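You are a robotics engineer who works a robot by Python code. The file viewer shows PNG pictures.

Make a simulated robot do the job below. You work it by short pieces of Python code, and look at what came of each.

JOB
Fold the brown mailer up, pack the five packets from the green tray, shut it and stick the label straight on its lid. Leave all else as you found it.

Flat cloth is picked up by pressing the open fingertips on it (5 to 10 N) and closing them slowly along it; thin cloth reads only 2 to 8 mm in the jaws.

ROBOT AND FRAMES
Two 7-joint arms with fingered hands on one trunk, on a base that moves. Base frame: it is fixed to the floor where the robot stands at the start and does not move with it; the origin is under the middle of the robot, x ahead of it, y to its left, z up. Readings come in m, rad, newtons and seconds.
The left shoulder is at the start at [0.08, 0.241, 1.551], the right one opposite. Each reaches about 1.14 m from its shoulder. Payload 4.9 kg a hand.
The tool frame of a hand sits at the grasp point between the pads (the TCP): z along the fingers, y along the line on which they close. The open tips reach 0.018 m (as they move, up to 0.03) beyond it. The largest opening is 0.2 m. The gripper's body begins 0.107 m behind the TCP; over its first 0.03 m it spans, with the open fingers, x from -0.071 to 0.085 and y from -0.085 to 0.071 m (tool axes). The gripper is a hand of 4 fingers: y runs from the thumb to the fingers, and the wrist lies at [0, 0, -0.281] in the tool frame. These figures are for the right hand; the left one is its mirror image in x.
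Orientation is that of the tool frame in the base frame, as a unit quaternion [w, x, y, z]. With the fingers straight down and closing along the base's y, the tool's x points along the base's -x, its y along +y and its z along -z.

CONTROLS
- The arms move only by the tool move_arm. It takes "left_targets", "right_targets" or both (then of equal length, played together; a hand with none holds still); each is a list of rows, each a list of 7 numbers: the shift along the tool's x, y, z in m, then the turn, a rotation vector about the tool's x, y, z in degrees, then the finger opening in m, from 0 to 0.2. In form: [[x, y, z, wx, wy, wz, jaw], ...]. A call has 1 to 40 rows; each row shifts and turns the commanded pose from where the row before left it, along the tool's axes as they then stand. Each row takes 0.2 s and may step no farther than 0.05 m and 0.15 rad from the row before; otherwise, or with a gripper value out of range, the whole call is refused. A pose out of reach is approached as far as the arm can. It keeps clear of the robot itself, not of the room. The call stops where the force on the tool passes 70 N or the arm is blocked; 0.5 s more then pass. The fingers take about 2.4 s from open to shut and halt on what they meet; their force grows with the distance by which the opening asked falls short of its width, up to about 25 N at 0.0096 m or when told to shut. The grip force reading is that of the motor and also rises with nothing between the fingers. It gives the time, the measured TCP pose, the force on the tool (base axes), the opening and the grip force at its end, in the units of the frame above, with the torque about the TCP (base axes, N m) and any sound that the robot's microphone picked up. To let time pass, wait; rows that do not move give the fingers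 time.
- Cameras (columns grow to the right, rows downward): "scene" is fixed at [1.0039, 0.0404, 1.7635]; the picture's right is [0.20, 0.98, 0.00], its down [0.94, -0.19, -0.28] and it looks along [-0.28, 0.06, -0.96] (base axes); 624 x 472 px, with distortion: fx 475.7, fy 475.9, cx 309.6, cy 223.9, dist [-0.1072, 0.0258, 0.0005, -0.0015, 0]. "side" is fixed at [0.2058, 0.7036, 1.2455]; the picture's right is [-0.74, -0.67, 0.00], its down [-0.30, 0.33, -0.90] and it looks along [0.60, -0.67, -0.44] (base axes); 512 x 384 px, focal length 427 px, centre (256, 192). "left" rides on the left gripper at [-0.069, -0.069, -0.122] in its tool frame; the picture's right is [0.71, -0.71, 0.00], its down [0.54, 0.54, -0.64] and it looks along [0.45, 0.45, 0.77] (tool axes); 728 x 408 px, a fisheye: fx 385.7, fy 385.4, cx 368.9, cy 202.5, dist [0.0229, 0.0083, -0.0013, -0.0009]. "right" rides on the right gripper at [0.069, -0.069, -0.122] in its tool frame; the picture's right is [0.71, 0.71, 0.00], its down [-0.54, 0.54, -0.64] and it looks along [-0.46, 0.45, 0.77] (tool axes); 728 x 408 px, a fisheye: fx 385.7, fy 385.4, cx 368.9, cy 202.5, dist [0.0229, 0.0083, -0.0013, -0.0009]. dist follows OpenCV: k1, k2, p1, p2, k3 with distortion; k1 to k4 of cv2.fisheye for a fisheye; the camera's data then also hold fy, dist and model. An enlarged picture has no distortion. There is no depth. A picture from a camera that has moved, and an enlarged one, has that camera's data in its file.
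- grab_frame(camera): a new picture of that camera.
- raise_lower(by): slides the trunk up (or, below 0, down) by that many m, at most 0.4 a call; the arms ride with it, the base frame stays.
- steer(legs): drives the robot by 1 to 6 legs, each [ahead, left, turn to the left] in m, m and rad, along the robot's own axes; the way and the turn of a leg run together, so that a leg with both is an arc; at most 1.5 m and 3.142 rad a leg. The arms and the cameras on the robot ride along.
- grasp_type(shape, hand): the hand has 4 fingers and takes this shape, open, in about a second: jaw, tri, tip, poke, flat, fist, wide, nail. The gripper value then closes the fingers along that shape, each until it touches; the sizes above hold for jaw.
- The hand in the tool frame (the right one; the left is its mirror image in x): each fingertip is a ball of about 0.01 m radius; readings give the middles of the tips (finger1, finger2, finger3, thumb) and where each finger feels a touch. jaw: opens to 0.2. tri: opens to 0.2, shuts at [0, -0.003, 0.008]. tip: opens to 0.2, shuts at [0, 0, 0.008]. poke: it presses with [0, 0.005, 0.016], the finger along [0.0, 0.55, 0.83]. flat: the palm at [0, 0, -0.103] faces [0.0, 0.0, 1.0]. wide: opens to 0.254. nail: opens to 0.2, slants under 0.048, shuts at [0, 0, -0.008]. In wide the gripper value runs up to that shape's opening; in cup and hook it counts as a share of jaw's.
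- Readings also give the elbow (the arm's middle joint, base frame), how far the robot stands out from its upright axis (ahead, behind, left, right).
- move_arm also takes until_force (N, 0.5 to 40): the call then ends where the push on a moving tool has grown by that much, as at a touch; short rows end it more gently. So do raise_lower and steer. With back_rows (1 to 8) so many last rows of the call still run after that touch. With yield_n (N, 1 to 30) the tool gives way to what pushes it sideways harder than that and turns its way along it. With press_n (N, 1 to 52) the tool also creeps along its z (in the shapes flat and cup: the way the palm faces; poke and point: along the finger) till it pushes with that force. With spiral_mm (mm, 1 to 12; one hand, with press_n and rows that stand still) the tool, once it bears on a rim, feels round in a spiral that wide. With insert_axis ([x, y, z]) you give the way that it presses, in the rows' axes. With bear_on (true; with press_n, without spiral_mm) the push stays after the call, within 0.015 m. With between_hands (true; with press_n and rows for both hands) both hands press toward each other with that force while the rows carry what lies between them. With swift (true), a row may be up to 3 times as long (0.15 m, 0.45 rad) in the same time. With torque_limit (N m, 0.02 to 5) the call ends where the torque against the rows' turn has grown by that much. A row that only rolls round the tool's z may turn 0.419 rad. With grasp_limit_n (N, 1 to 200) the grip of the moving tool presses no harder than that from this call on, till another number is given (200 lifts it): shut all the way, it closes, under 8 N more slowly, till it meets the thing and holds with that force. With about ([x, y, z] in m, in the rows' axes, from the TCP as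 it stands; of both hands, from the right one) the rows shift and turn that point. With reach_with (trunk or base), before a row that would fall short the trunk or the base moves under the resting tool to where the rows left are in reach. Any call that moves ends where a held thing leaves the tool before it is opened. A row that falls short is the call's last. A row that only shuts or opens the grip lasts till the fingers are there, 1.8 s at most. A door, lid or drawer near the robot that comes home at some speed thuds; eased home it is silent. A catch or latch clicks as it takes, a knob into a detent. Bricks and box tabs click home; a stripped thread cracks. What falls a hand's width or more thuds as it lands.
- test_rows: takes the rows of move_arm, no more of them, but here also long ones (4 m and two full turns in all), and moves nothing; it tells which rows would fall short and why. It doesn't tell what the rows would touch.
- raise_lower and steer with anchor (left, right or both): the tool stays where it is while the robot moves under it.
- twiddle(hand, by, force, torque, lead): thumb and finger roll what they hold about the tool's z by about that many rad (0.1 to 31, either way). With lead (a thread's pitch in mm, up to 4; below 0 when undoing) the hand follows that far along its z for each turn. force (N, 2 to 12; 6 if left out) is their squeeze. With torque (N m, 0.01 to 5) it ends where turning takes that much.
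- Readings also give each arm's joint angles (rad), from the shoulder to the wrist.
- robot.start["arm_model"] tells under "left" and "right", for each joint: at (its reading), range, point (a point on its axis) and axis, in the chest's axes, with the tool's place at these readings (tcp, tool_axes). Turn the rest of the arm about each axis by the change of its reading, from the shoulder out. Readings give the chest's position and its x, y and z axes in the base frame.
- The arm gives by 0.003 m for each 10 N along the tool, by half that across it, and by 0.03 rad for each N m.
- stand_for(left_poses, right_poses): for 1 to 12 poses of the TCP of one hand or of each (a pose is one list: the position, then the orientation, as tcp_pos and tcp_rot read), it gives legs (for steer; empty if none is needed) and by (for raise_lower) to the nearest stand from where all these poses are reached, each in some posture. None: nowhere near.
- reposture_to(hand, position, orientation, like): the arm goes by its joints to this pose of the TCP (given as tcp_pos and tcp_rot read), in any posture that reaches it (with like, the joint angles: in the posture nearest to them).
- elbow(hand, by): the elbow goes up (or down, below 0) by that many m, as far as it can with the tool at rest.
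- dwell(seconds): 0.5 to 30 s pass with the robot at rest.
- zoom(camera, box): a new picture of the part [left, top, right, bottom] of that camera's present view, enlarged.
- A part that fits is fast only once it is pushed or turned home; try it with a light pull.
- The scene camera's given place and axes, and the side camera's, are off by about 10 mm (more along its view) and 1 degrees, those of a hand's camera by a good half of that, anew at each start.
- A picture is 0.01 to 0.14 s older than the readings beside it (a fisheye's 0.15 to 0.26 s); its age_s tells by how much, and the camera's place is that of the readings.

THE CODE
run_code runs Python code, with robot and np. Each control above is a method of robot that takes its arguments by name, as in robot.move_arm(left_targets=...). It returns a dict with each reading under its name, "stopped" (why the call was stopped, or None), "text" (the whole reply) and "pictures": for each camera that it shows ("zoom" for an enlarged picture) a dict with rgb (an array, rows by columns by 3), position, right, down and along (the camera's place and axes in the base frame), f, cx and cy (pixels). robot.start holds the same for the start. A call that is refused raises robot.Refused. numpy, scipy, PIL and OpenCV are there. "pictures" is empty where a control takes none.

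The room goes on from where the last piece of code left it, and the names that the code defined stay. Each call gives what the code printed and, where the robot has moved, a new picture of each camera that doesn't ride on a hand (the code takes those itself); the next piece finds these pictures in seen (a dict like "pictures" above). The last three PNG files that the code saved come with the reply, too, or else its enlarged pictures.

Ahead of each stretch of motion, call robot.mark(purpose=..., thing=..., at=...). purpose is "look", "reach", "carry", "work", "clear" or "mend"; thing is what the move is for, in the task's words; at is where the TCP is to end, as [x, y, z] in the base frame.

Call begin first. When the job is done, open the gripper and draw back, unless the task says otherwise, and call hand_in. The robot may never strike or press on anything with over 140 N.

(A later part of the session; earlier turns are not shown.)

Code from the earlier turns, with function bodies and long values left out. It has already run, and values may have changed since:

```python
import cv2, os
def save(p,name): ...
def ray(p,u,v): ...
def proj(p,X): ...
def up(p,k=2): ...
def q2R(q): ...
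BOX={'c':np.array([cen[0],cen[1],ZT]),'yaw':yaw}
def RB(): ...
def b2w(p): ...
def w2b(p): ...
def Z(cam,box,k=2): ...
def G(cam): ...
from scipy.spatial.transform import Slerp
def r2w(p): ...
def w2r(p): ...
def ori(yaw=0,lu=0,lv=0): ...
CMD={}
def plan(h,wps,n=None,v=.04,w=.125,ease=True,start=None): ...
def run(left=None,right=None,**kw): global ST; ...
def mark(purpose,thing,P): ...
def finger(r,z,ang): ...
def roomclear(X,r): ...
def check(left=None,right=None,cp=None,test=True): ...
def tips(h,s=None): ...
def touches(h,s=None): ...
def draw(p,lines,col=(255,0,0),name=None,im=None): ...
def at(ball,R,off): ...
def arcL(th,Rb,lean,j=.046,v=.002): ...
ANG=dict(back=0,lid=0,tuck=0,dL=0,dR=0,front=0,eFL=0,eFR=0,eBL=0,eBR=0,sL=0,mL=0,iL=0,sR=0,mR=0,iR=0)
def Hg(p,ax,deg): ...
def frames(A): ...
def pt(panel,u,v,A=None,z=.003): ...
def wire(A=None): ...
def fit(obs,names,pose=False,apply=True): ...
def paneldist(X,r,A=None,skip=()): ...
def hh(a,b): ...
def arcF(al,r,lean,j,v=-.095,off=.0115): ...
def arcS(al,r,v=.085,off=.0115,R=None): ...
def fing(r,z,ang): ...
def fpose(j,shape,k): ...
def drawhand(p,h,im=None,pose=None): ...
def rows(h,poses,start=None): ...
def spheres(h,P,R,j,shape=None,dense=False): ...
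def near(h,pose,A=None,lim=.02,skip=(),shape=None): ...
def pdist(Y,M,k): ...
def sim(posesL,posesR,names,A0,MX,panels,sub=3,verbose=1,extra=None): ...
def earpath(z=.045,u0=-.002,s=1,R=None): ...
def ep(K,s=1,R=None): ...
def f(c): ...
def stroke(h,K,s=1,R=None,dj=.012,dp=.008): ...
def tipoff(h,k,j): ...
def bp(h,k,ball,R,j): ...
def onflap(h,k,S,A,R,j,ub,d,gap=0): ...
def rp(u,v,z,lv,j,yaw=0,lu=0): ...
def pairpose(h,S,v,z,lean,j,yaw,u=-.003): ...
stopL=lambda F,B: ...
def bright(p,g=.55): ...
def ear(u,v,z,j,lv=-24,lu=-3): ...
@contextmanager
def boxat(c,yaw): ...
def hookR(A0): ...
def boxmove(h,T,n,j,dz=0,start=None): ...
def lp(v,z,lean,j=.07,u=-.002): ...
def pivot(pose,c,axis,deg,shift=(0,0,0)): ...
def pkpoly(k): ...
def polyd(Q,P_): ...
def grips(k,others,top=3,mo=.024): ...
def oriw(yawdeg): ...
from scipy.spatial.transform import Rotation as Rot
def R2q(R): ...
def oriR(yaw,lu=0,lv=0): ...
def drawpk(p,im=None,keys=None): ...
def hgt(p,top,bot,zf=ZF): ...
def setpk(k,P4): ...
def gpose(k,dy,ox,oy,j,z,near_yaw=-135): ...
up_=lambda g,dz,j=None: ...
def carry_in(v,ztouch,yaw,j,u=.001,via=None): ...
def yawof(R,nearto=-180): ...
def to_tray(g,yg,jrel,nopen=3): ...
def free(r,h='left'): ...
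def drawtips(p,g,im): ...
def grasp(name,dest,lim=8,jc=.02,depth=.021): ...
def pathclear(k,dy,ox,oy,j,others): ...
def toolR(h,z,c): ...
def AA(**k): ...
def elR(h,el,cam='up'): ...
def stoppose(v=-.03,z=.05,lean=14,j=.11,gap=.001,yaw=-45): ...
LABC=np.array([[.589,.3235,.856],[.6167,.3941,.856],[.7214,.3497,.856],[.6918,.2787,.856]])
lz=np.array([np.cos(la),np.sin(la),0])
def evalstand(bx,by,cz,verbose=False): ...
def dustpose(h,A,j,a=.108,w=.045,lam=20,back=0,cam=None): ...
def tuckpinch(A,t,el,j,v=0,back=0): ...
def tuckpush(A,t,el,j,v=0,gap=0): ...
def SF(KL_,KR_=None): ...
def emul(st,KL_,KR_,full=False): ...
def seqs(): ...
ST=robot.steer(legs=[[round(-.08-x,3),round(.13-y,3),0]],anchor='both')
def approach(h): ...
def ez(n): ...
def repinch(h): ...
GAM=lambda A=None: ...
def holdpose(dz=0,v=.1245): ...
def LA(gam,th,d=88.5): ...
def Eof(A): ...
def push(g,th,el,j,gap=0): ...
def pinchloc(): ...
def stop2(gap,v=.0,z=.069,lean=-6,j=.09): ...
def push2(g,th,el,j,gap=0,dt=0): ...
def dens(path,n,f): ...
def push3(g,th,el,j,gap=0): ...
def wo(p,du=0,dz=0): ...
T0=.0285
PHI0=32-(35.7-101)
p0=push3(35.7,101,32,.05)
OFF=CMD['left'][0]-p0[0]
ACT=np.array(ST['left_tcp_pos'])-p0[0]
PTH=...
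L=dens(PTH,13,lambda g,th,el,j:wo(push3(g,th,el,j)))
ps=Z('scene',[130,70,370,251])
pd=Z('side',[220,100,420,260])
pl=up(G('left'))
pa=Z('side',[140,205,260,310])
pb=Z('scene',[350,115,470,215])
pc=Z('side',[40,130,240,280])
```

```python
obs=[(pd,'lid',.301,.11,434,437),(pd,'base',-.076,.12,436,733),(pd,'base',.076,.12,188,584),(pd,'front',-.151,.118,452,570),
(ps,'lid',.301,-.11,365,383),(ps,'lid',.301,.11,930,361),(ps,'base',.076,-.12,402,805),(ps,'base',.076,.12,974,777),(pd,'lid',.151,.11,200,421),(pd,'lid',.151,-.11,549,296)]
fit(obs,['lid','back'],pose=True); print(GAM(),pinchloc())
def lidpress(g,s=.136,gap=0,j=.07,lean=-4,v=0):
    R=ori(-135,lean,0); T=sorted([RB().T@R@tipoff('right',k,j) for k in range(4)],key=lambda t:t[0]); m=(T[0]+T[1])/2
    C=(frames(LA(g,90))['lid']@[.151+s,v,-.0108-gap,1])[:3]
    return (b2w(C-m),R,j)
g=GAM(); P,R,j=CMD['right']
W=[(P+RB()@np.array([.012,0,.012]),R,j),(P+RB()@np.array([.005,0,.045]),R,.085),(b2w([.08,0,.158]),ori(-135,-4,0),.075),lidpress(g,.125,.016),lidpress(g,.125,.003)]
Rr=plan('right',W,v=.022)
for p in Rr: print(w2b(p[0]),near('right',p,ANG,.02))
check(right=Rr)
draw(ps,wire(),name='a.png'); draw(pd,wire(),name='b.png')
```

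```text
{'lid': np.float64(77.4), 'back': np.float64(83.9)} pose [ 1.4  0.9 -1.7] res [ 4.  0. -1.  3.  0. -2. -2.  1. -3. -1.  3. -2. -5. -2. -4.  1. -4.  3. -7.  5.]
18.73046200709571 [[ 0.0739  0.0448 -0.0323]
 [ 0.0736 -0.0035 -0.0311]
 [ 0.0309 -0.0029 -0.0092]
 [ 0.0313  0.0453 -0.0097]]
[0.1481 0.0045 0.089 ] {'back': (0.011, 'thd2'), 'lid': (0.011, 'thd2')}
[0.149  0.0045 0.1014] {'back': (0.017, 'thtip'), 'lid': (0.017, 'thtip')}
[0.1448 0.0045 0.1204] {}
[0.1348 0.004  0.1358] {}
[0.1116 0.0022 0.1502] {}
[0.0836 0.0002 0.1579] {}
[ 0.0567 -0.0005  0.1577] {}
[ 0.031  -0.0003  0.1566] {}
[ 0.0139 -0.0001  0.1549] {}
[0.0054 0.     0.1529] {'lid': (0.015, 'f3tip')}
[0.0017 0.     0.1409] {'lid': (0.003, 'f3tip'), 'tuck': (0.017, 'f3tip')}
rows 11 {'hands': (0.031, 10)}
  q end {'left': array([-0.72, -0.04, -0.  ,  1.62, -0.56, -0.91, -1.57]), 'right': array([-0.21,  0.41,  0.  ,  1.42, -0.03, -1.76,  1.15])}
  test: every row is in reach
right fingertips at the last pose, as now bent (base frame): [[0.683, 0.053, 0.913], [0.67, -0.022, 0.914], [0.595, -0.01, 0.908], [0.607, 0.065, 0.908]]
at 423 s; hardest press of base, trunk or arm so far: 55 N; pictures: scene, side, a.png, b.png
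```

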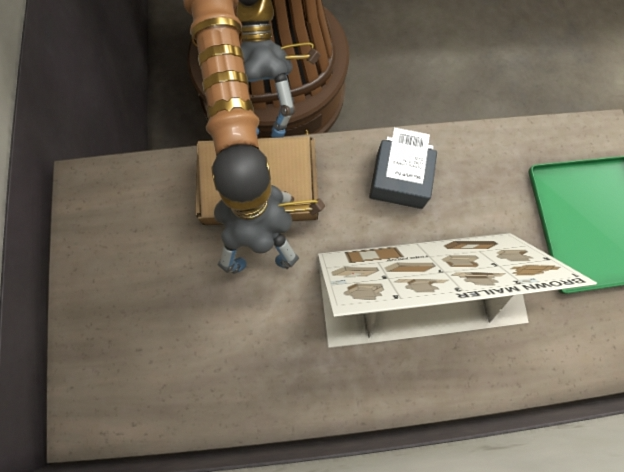

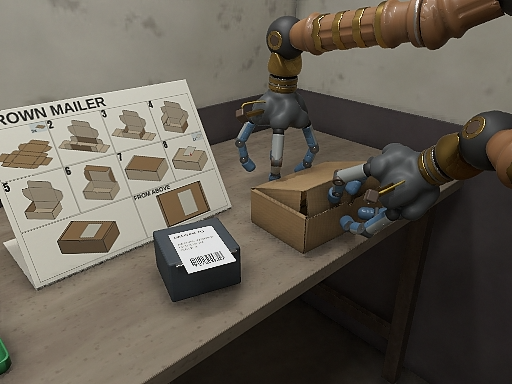

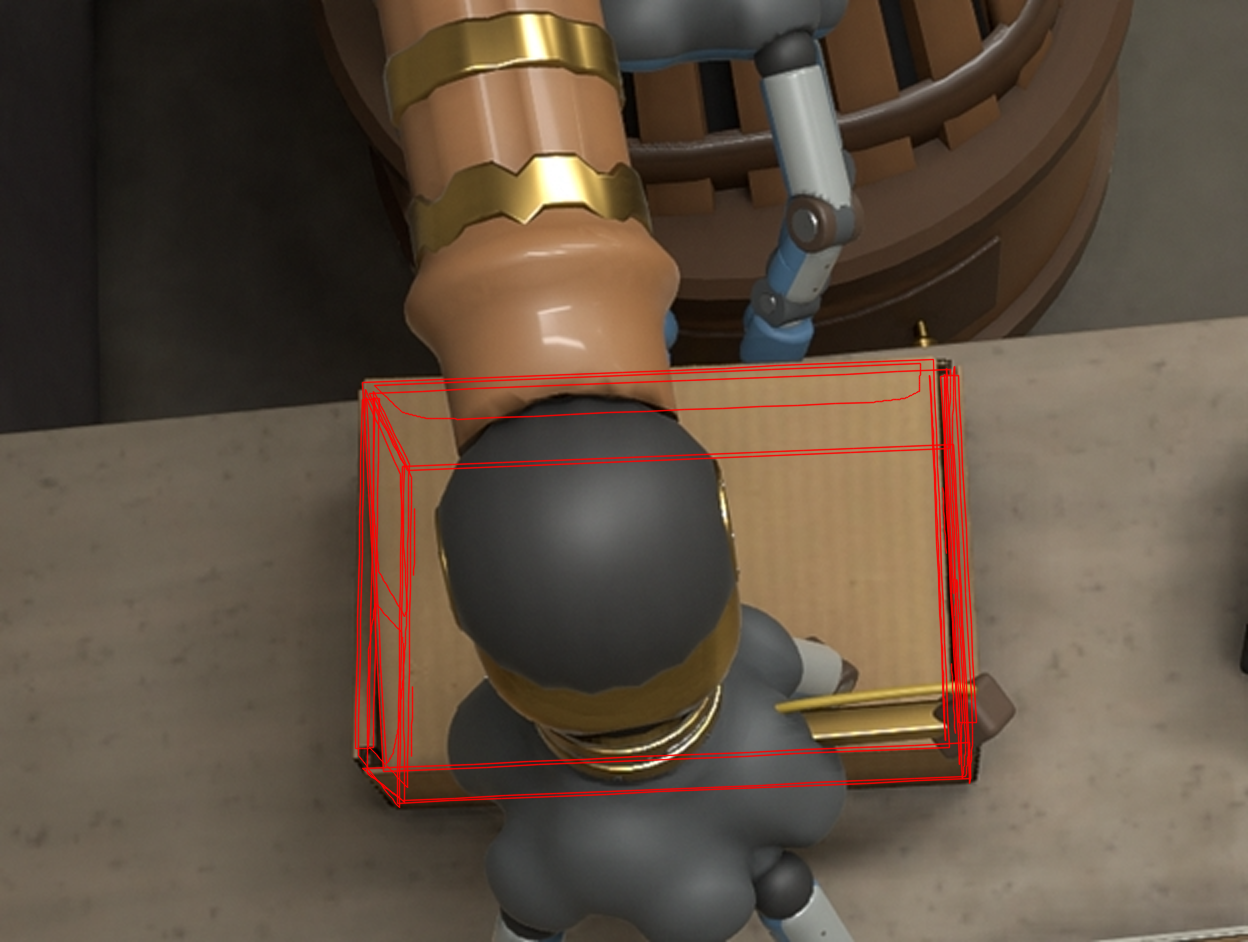

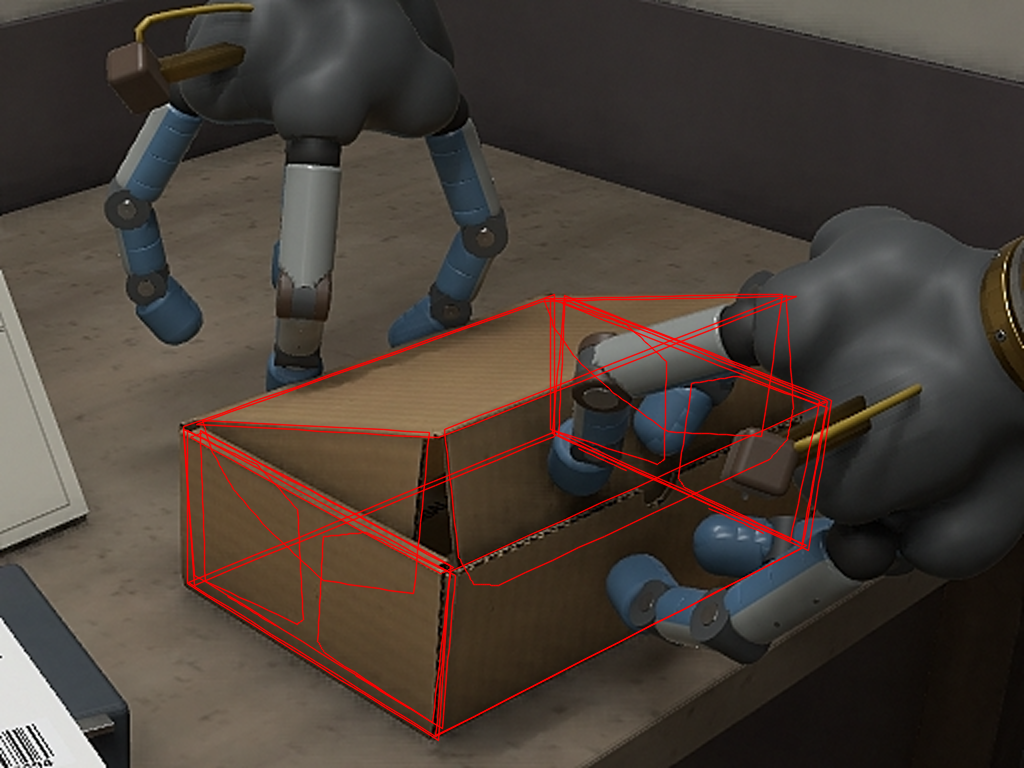

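```python
mark('reach','lid of the mailer',Rr[-1][0]); r=run(right=Rr)
pd=Z('side',[220,100,420,260]); draw(pd,wire(),name='b.png')
```

```text
t 425.1 stopped None
left box [-0.0963  0.0215  0.0824] err [0.0009 0.0011 0.0015] 0.7deg F [0.9 0.1 0.4] w 0.049 gf 0.1 elbow(room) [-0.68  0.41  0.3 ]
right box [0.0017 0.0019 0.1401] err [ 0.0002  0.0019 -0.0008] 0.6deg F [0.8 0.4 1.7] w 0.0677 gf 0.1 elbow(room) [-0.47  0.1   0.37]
  > right_touch: [-, -, -, [-0.0056, -0.0457, 0.0194]]
  > right joints allow a turn about the tool's z of: [2.618, -4.189]
  > hardest press of base, trunk or arm so far: 55 N
  > stops so far: 1
at 425 s; hardest press of base, trunk or arm so far: 55 N; pictures: scene, side, b.png
```

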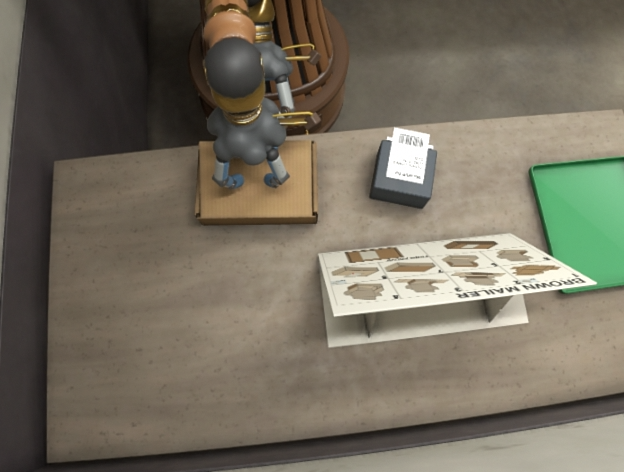

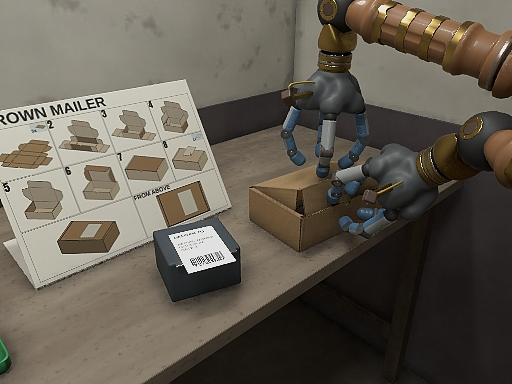

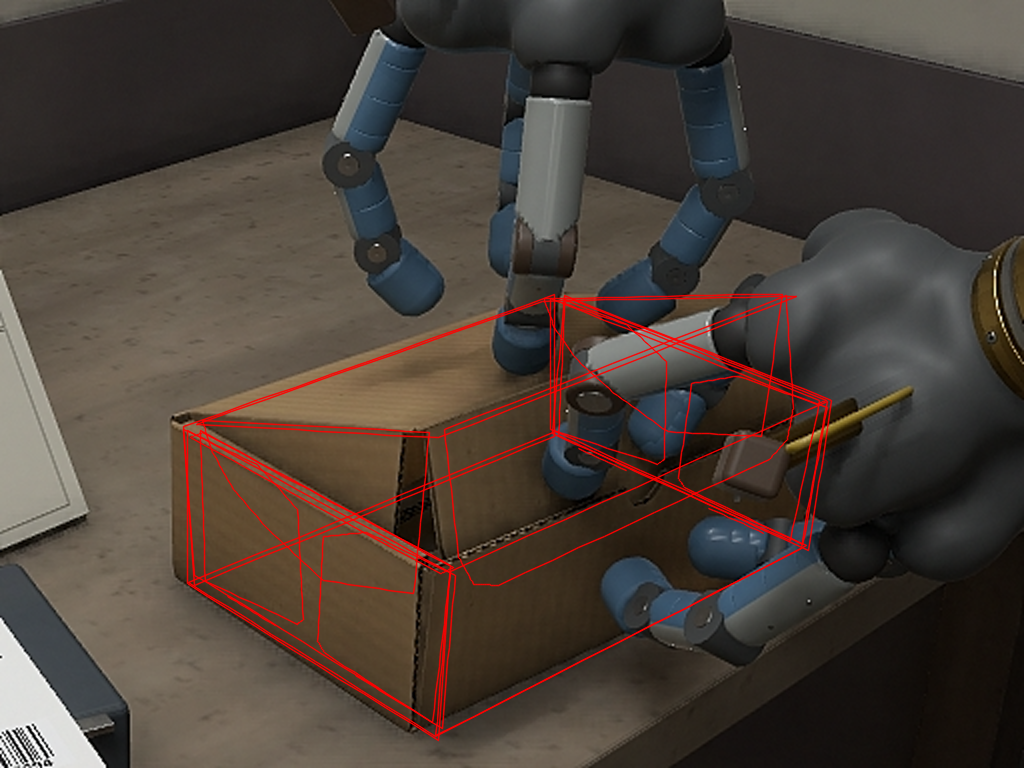

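```python
ps=Z('scene',[170,115,340,243]); save(ps,'a.png'); pl=up(G('left')); save(pl,'c.png')
# label corners from two fixed cameras
def tri2(o1,d1,o2,d2):
    A=np.c_[d1,-d2]; s=np.linalg.lstsq(A,o2-o1,rcond=None)[0]; a=o1+d1*s[0]; b=o2+d2*s[1]; return (a+b)/2,np.linalg.norm(a-b)
for (a,b),(c,d) in zip([(775,408),(427,501),(283,220),(596,152)],[(472,127),(803,189),(735,650),(393,585)]):
    print(tri2(*ray(pa,a,b),*ray(pb,c,d)))
print('bar',tri2(*ray(pa,781,336),*ray(pb,402,212)),tri2(*ray(pa,337,451),*ray(pb,839,296)))
```

```text
(array([0.5883, 0.3246, 0.8552]), np.float64(0.0006315177972258665))
(array([0.6183, 0.3938, 0.8553]), np.float64(0.0005805160090216748))
(array([0.7219, 0.3484, 0.8565]), np.float64(0.0005397964729218855))
(array([0.6916, 0.2791, 0.8557]), np.float64(0.0008566861332960883))
bar (array([0.6056, 0.3042, 0.855 ]), np.float64(0.0012248081252415406)) (array([0.6452, 0.3948, 0.8549]), np.float64(0.0006701112131073524))
at 425 s; hardest press of base, trunk or arm so far: 55 N; pictures: a.png, c.png
```

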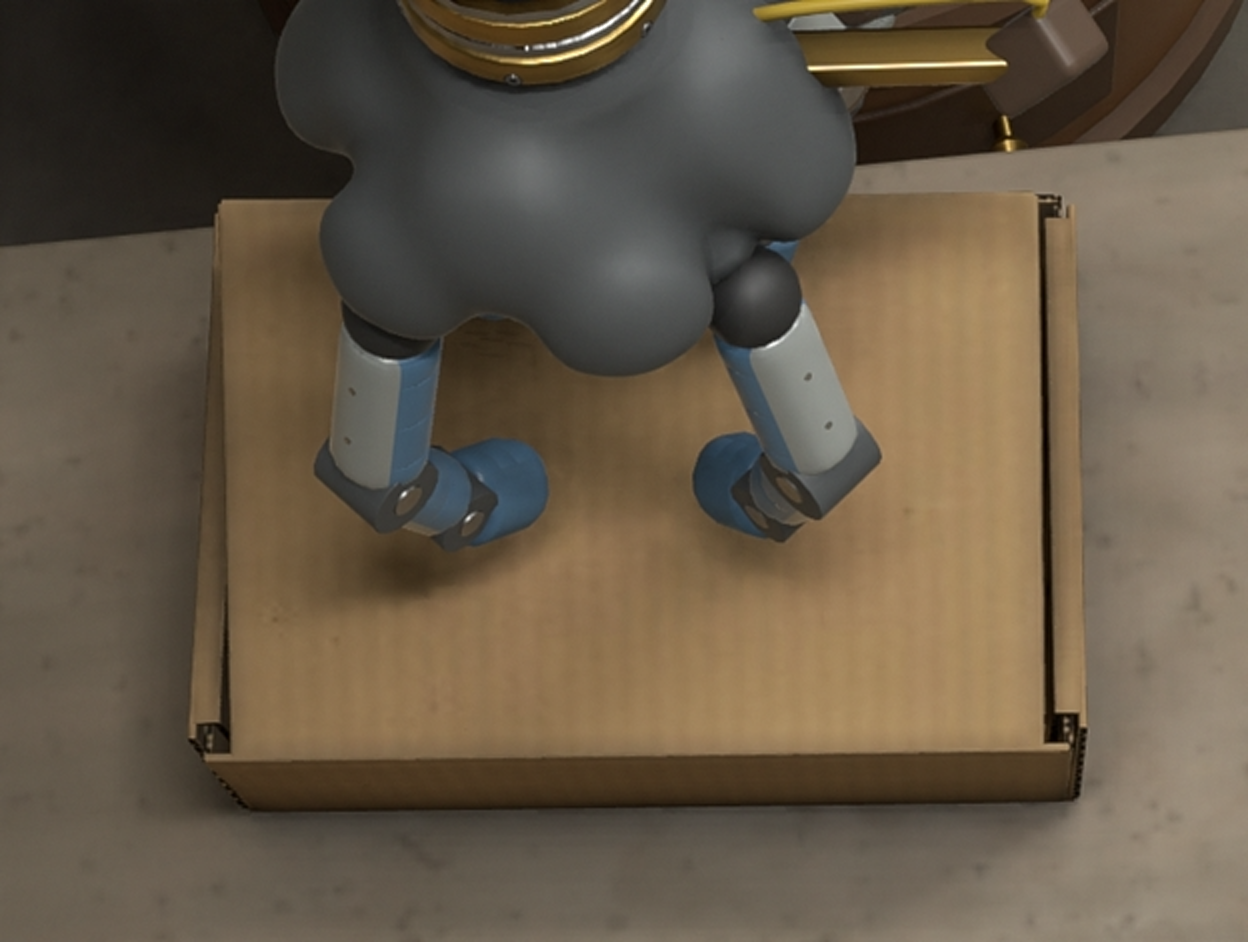

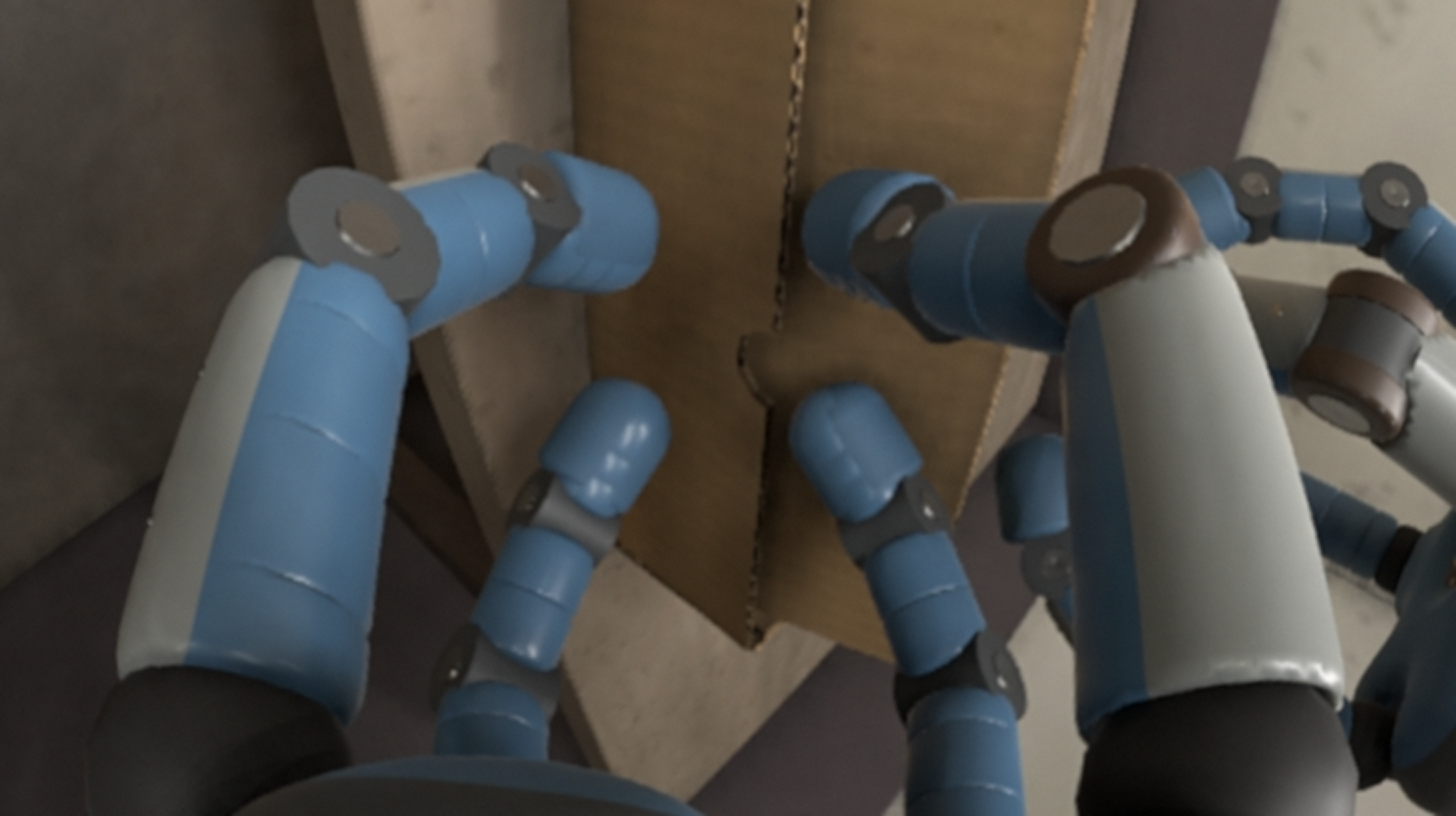

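```python
obs=[(pd,'lid',.301,.11,414,432),(pd,'base',-.076,.12,413,724),(pd,'base',.076,.12,177,576),(pd,'front',-.151,.118,432,563),(pd,'lid',.151,.11,188,414),
(ps,'lid',.301,-.11,220,203),(ps,'lid',.301,.11,1036,196),(ps,'base',.076,-.12,246,802),(ps,'base',.076,.12,1076,792),(ps,'lid',.151,.11,1043,747),(ps,'lid',.151,-.11,231,755)]
fit(obs,['lid','back'],pose=True); print(GAM(), 'box in room',w2r(BOX['c']),np.degrees(BOX['yaw']))
LABC=np.array([[0.5883,0.3246,0.8556],[0.6183,0.3938,0.8556],[0.7219,0.3484,0.8556],[0.6916,0.2791,0.8556]])
lz=(LABC[2]+LABC[3]-LABC[0]-LABC[1]); lz/=np.linalg.norm(lz); LE=(LABC[0]+LABC[1])/2; ly=np.cross([0,0,1],lz)
print(lz,np.degrees(np.arctan2(lz[1],lz[0])),LE,'bar',(np.array([0.6056,0.3042,0.855])-LE)@lz,(np.array([0.6452,0.3948,0.855])-LE)@lz)
Mi=np.linalg.inv(frames(ANG)['lid']); P=np.array(ST['right_tcp_pos']); R=q2R(ST['right_tcp_rot'])
print(np.round([(Mi@np.r_[w2b(P+R@np.array(t)),1])[:3]-[.151,0,0] for t in ST['right_fingertips']],4))
draw(ps,wire(),name='a.png'); draw(pd,wire(),name='b.png')
```

```text
{'lid': np.float64(77.2), 'back': np.float64(84.0)} pose [ 4.3  0.8 -1.9] res [ 3.  0. -0.  6.  2. -2. -5.  2. -1.  3. -1. -1. -2. -2.  7. -0. -4.  1. -3.  2.  1.  2.]
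18.798134183487733 box in room [-0.033   0.1332  0.    ] -11.117684526239138
[ 0.9155 -0.4022  0.    ] -23.717933733576775 [0.6033 0.3592 0.8556] bar 0.024228624397141924 0.02404144603074855
[[ 0.0715  0.0325 -0.0355]
 [ 0.0704 -0.0291 -0.0368]
 [ 0.1265 -0.0321 -0.0127]
 [ 0.1272  0.0292 -0.0111]]
at 425 s; hardest press of base, trunk or arm so far: 55 N; pictures: a.png, b.png
```

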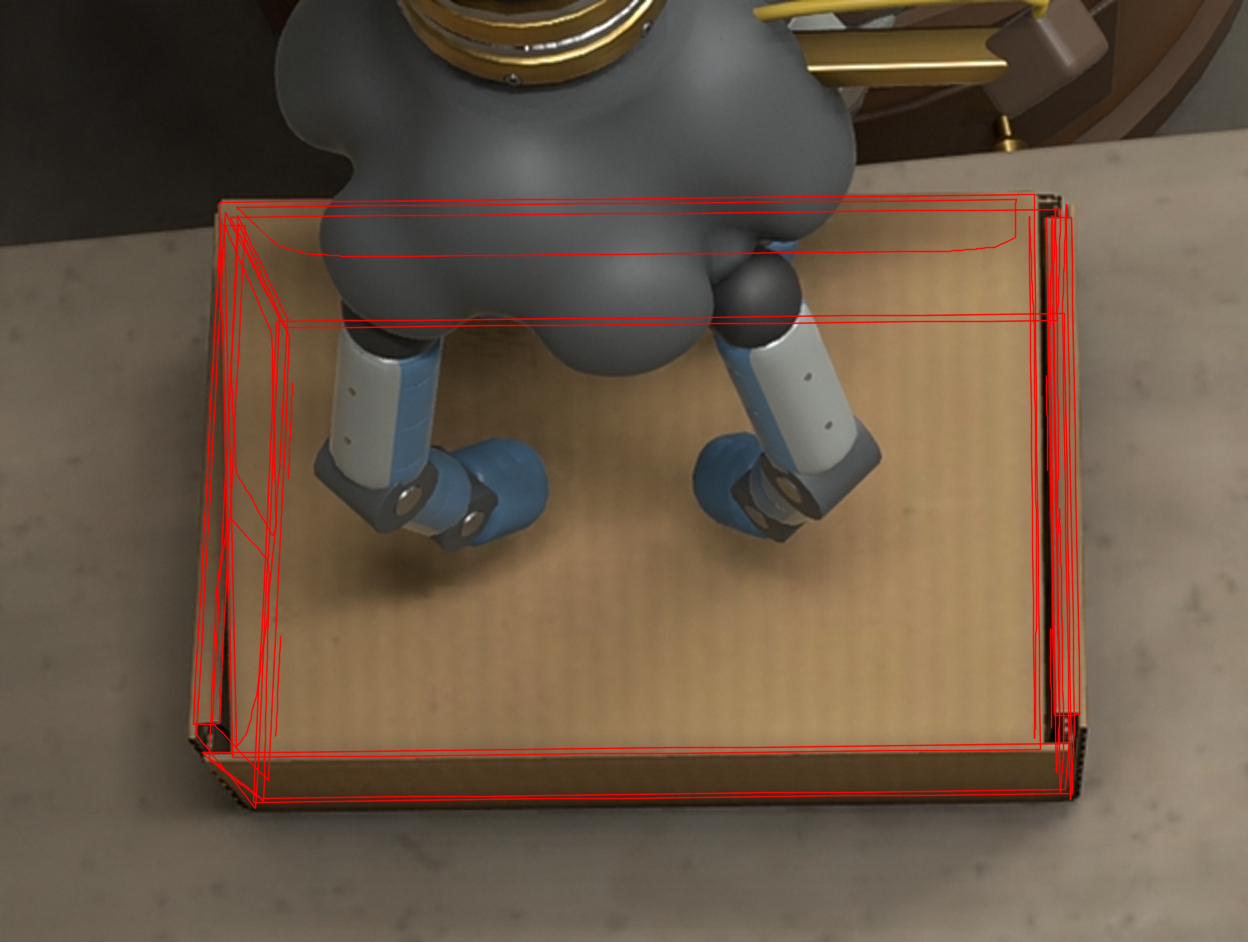

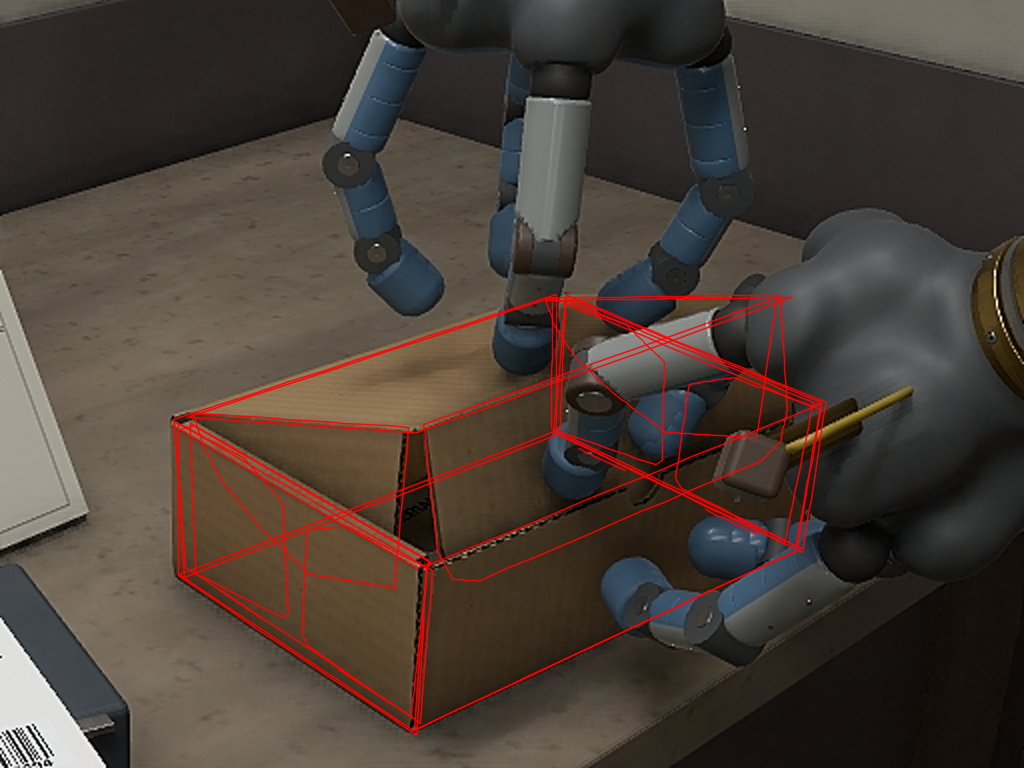

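```python
RL=toolR('left',RB().T@lz,[0,1,0])
def labgrip(back,j,t=.012,dz=0,dy=0): return (LE+lz*(t-.008-back)+[0,0,dz]+ly*dy,RL,j)
P,R,j=CMD['left']; sl=Slerp([0,1],Rot.from_matrix([R,RL]))
W=[(P+RB()@np.array([-.02,.008,.003]),sl(.04).as_matrix(),.048),(r2w([-.168,.27,.092]),sl(.4).as_matrix(),.042),(r2w([-.165,.42,.082]),sl(.88).as_matrix(),.036),labgrip(.032,.034)]
L=plan('left',W,v=.03)
g0=GAM(); Pr,Rr0,jr=CMD['right']
def lidpt(g,s): return b2w((frames(LA(g,90))['lid']@[.151+s,0,-.0108,1])[:3])
gs=g0*(1-ez(len(L)-3)); 
Rr=[(Pr,Rr0,jr)]+[(Pr+lidpt(g,.127+.003*(1-g/g0))-lidpt(g0,.127),Rr0,jr) for g in gs]
for p in L: print(w2r(p[0]),near('left',p,ANG,.02))
print([w2b(p[0]) for p in Rr]); check(left=L,right=Rr)
X,rr=spheres('left',*labgrip(0,.034),dense=True); print(roomclear(X,rr))
```

```text
[-0.1485  0.1643  0.0831] {'front': (0.014, 'f3tip'), 'tuck': (0.017, 'f3tip')}
[-0.154   0.1751  0.085 ] {}
[-0.1576  0.1925  0.0872] {}
[-0.1617  0.2174  0.0896] {}
[-0.1657  0.2486  0.0915] {}
[-0.169   0.2813  0.0919] {}
[-0.1708  0.3159  0.0906] {}
[-0.1707  0.3508  0.0882] {}
[-0.1691  0.3829  0.0855] {}
[-0.1664  0.4099  0.0829] {}
[-0.1617  0.4314  0.0809] {}
[-0.1517  0.4486  0.0789] {}
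[-0.1408  0.4625  0.0772] {}
[-0.1304  0.4746  0.0756] {}
[array([-0.0024, -0.0015,  0.1409]), array([-0.0037, -0.0015,  0.1383]), array([-0.0052, -0.0015,  0.1354]), array([-0.0067, -0.0015,  0.132 ]), array([-0.0084, -0.0015,  0.1281]), array([-0.0101, -0.0015,  0.1237]), array([-0.0116, -0.0015,  0.1192]), array([-0.013 , -0.0015,  0.1146]), array([-0.0141, -0.0015,  0.1105]), array([-0.0149, -0.0015,  0.1068]), array([-0.0156, -0.0015,  0.1036]), array([-0.0161, -0.0015,  0.1006])]
rows 14 {('left', 'table'): (0.015, 13), ('left', 'printer'): (-0.009, 13), 'hands': (0.033, 0)}
  q end {'left': array([ 0.07, -0.13,  0.21,  1.22, -1.05,  0.83, -1.46]), 'right': array([-0.22,  0.37,  0.  ,  1.38, -0.03, -1.68,  1.16])}
  test: every row is in reach
left fingertips at the last pose, as now bent (base frame): [[0.597, 0.389, 0.831], [0.578, 0.346, 0.831], [0.577, 0.346, 0.879], [0.597, 0.39, 0.879]]
right fingertips at the last pose, as now bent (base frame): [[0.661, 0.05, 0.873], [0.65, -0.011, 0.873], [0.59, -0.002, 0.868], [0.6, 0.059, 0.868]]
{'wall': np.float64(0.7733549558408211), 'rear': np.float64(0.5554446768451626), 'table': np.float64(0.015424257622977958), 'card': np.float64(0.2049684018127844), 'printer': np.float64(-0.012)}
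at 425 s; hardest press of base, trunk or arm so far: 55 N; pictures: scene, side
```

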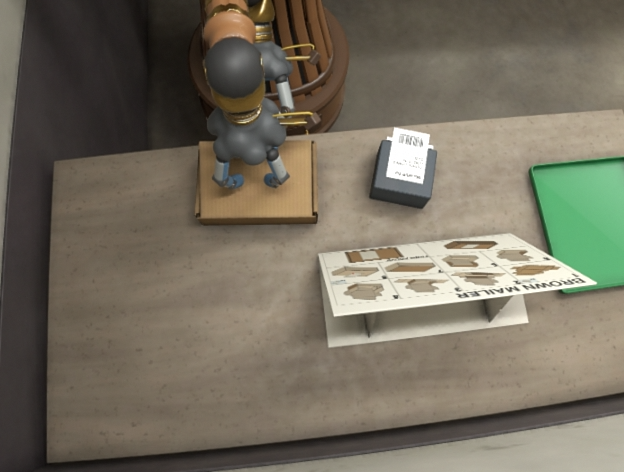

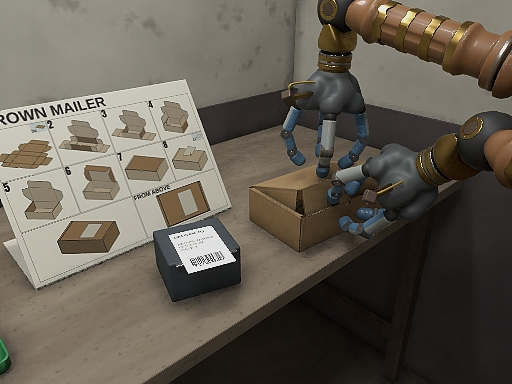

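```python
def labclear(p):
    X,rr=spheres('left',*p,dense=True); Y=np.c_[(X-LE)@lz,(X-LE)@ly,X[:,2]-LE[2]]
    f=lambda lo,hi:round(float((np.linalg.norm(Y-np.clip(Y,lo,hi),axis=1)-rr).min()),4)
    return f([0,-.038,0],[.113,.038,0]),f([.024,-.05,-.004],[.032,.05,0]),f([.031,-.062,-.076],[.145,.062,0])
cl=np.array([labclear(p) for p in L]); print(cl.min(0),cl.argmin(0), labclear(labgrip(0,.034)),labclear(labgrip(0,.01)))
assert cl.min()>.008
mark('work','lid of the mailer',Rr[-1][0]); r=run(left=L,right=Rr)
ps=Z('scene',[170,115,340,243]); pd=Z('side',[220,130,380,260]); pl=up(G('left'))
ANG.update(LA(0,90)); save(ps,'a.png'); save(pd,'b.png')
im=pl['rgb'].copy()
for q in proj(pl,LABC): cv2.circle(im,tuple(np.round(q).astype(int)),4,(255,0,0),1)
save(im,'c.png')
```

```text
[0.0166 0.0355 0.04  ] [13 13 13] (0.0081, 0.0083, 0.008) (-0.0004, 0.0027, 0.008)
t 428.9 stopped None
left box [-0.1254  0.3314  0.0744] err [ 0.0038  0.     -0.0012] 0.7deg F [-0.8  0.5  0.3] w 0.035 gf 0.1 elbow(room) [-0.73  0.46  0.3 ]
right box [-0.0169  0.0012  0.0982] err [-0.0003  0.0028 -0.0024] 0.6deg F [-0.1  0.3  0.9] w 0.069 gf 0.0 elbow(room) [-0.48  0.09  0.36]
  > right_touch: [-, -, -, [-0.0057, -0.0477, 0.0185]]
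  > left joints allow a turn about the tool's z of: [1.396, -5.585]
  > right joints allow a turn about the tool's z of: [2.618, -4.189]
  > hardest press of base, trunk or arm so far: 55 N
  > stops so far: 1
at 429 s; hardest press of base, trunk or arm so far: 55 N; pictures: scene, side, a.png, b.png, c.png
```

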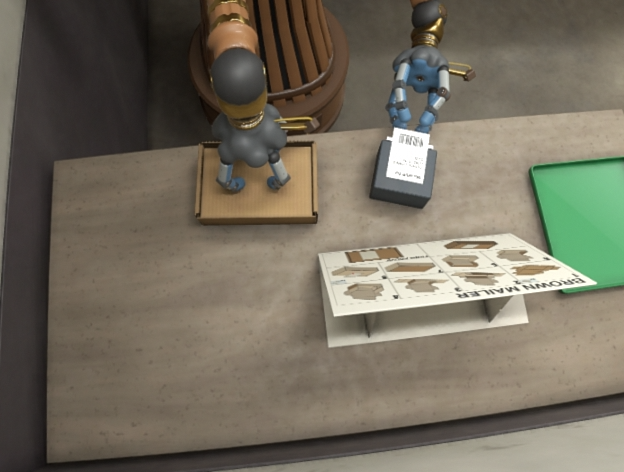

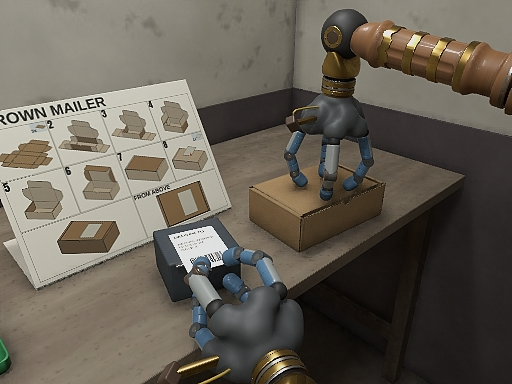

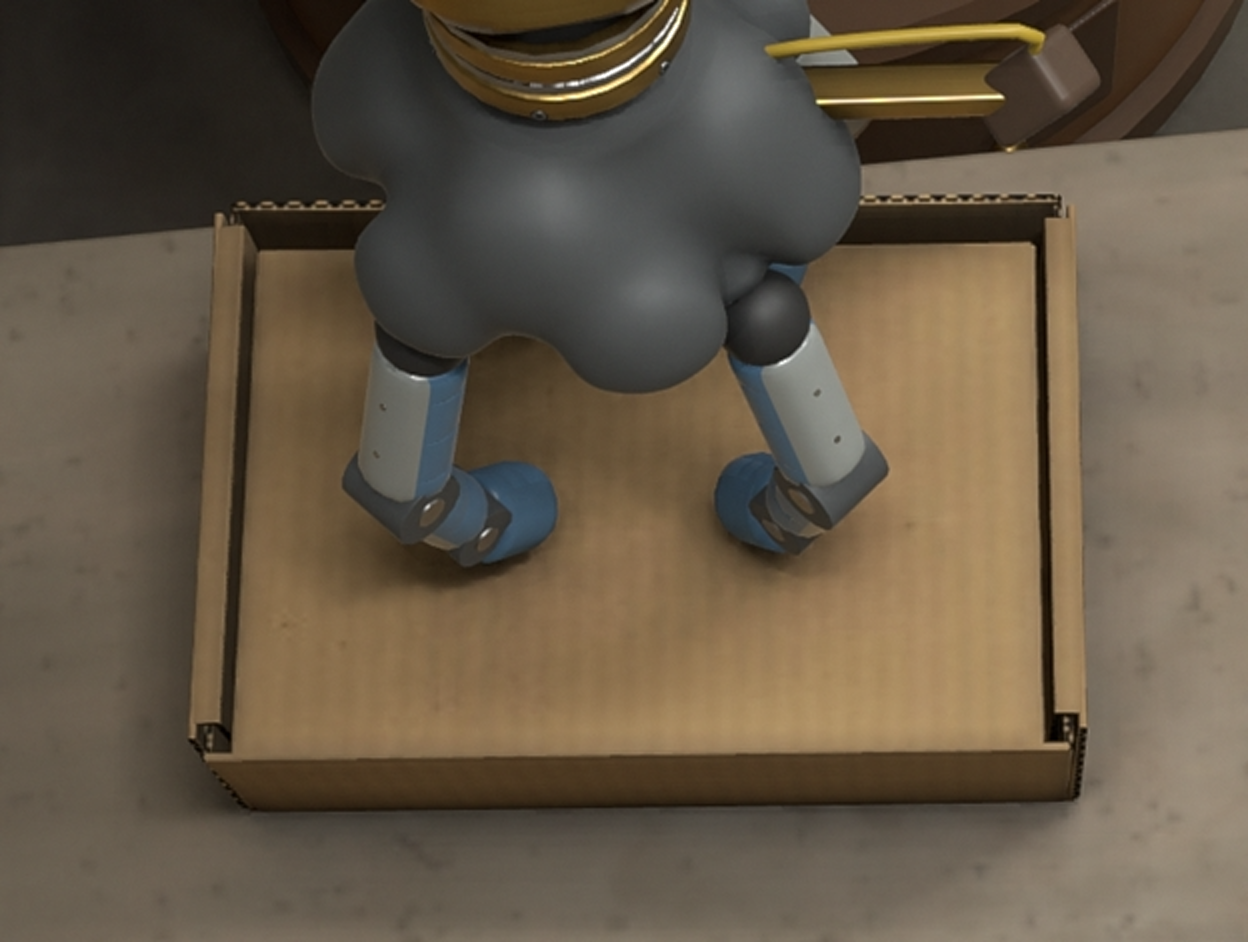

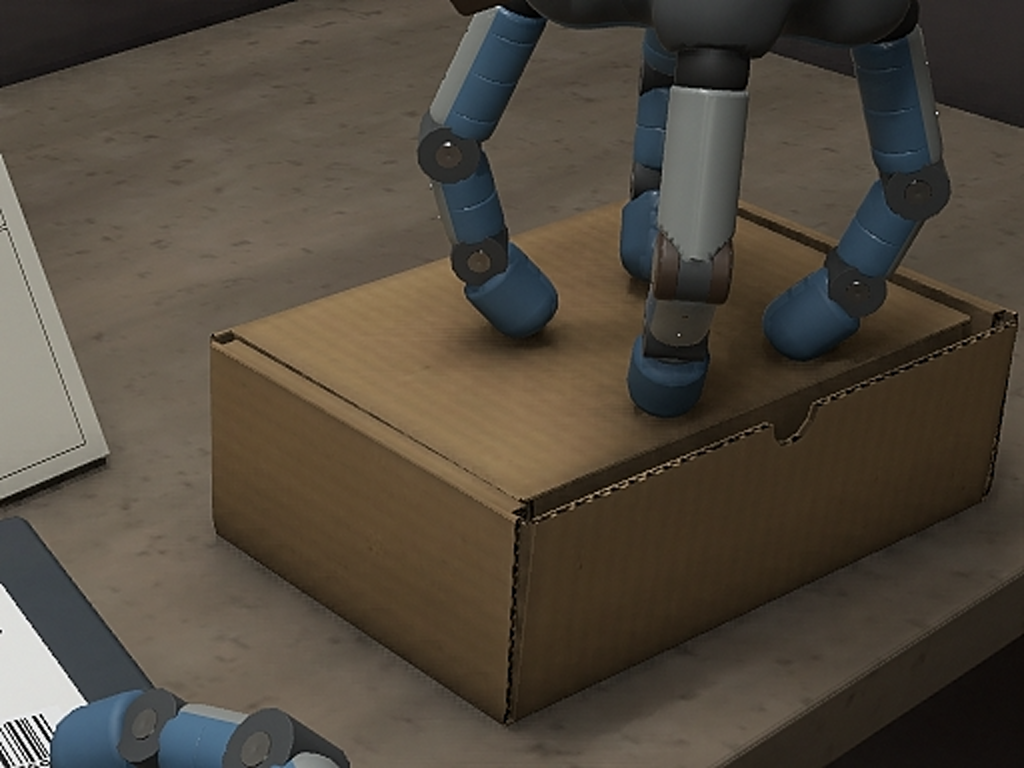

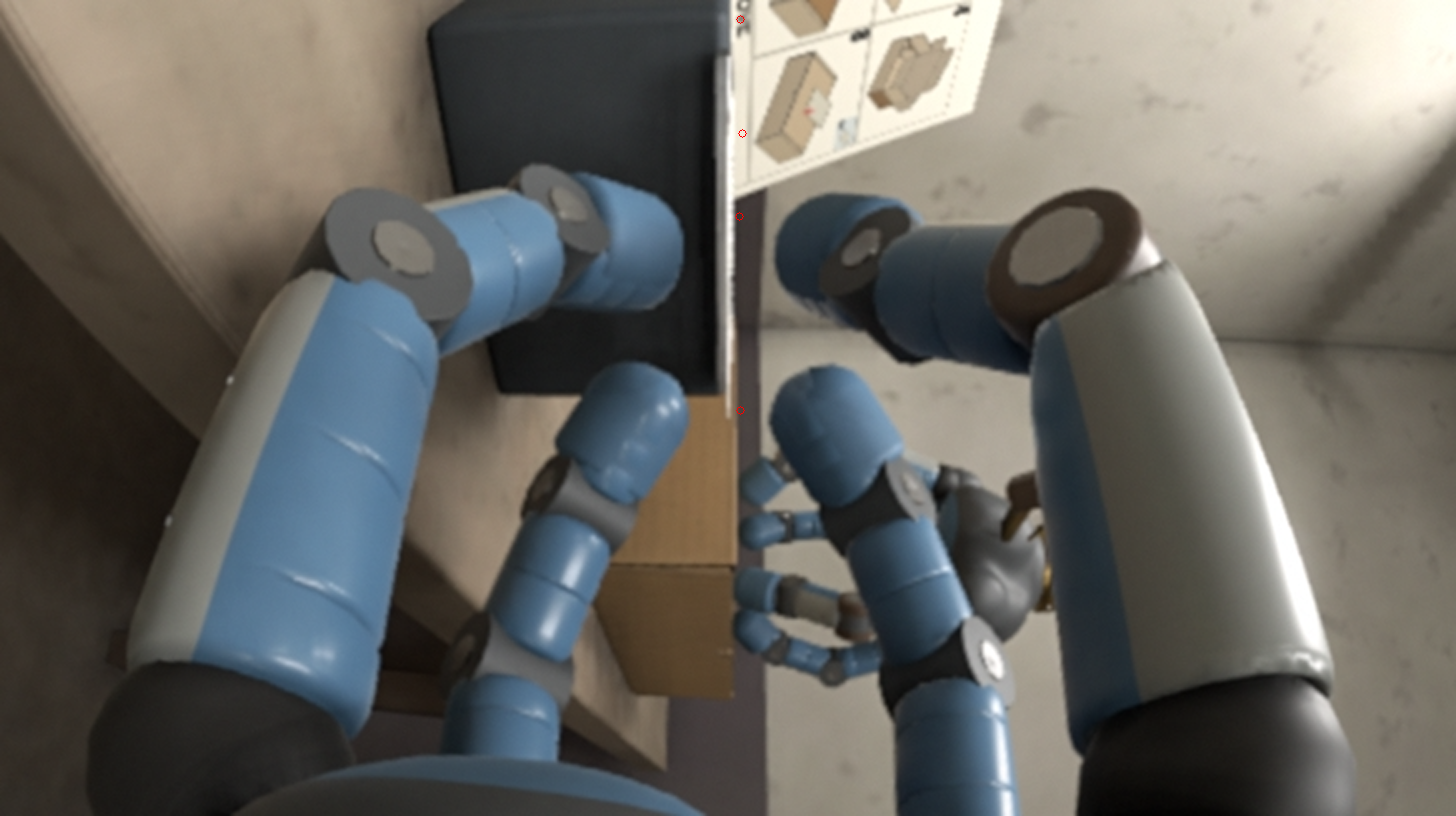

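```python
obs=[(pd,'front',-.151,.118,531,520),(pd,'base',-.076,.12,508,714),(pd,'base',.076,.12,219,530),(pd,'front',-.151,-.118,1008,318),(pd,'lid',.301,.11,524,502),(pd,'lid',.301,-.11,968,319),
(ps,'lid',.301,-.11,259,256),(ps,'lid',.301,.11,1034,248),(ps,'base',.076,-.12,250,800),(ps,'base',.076,.12,1074,792),(ps,'lid',.151,.11,1043,747),(ps,'lid',.151,-.11,231,755),(ps,'front',-.151,.118,1060,204),(ps,'front',-.151,-.118,233,211)]
fit(obs,['lid','back','front'],pose=True); print(GAM())
draw(ps,wire(),name='a.png'); draw(pd,wire(),name='b.png'); save(Z('side',[270,190,330,260]),'c.png')
```

```text
{'lid': np.float64(96.1), 'back': np.float64(84.0), 'front': np.float64(87.6)} pose [0.1 0.1 0.1] res [-3.  0. -0.  7.  0. -1.  5.  2. -3.  2.  3.  2. -0. -3. -1. -3.  3.  3. -2.  1. -3.  3.  2.  5.  0.  0. -2.  2.]
-0.14128294051455725
at 429 s; hardest press of base, trunk or arm so far: 55 N; pictures: a.png, b.png, c.png
```

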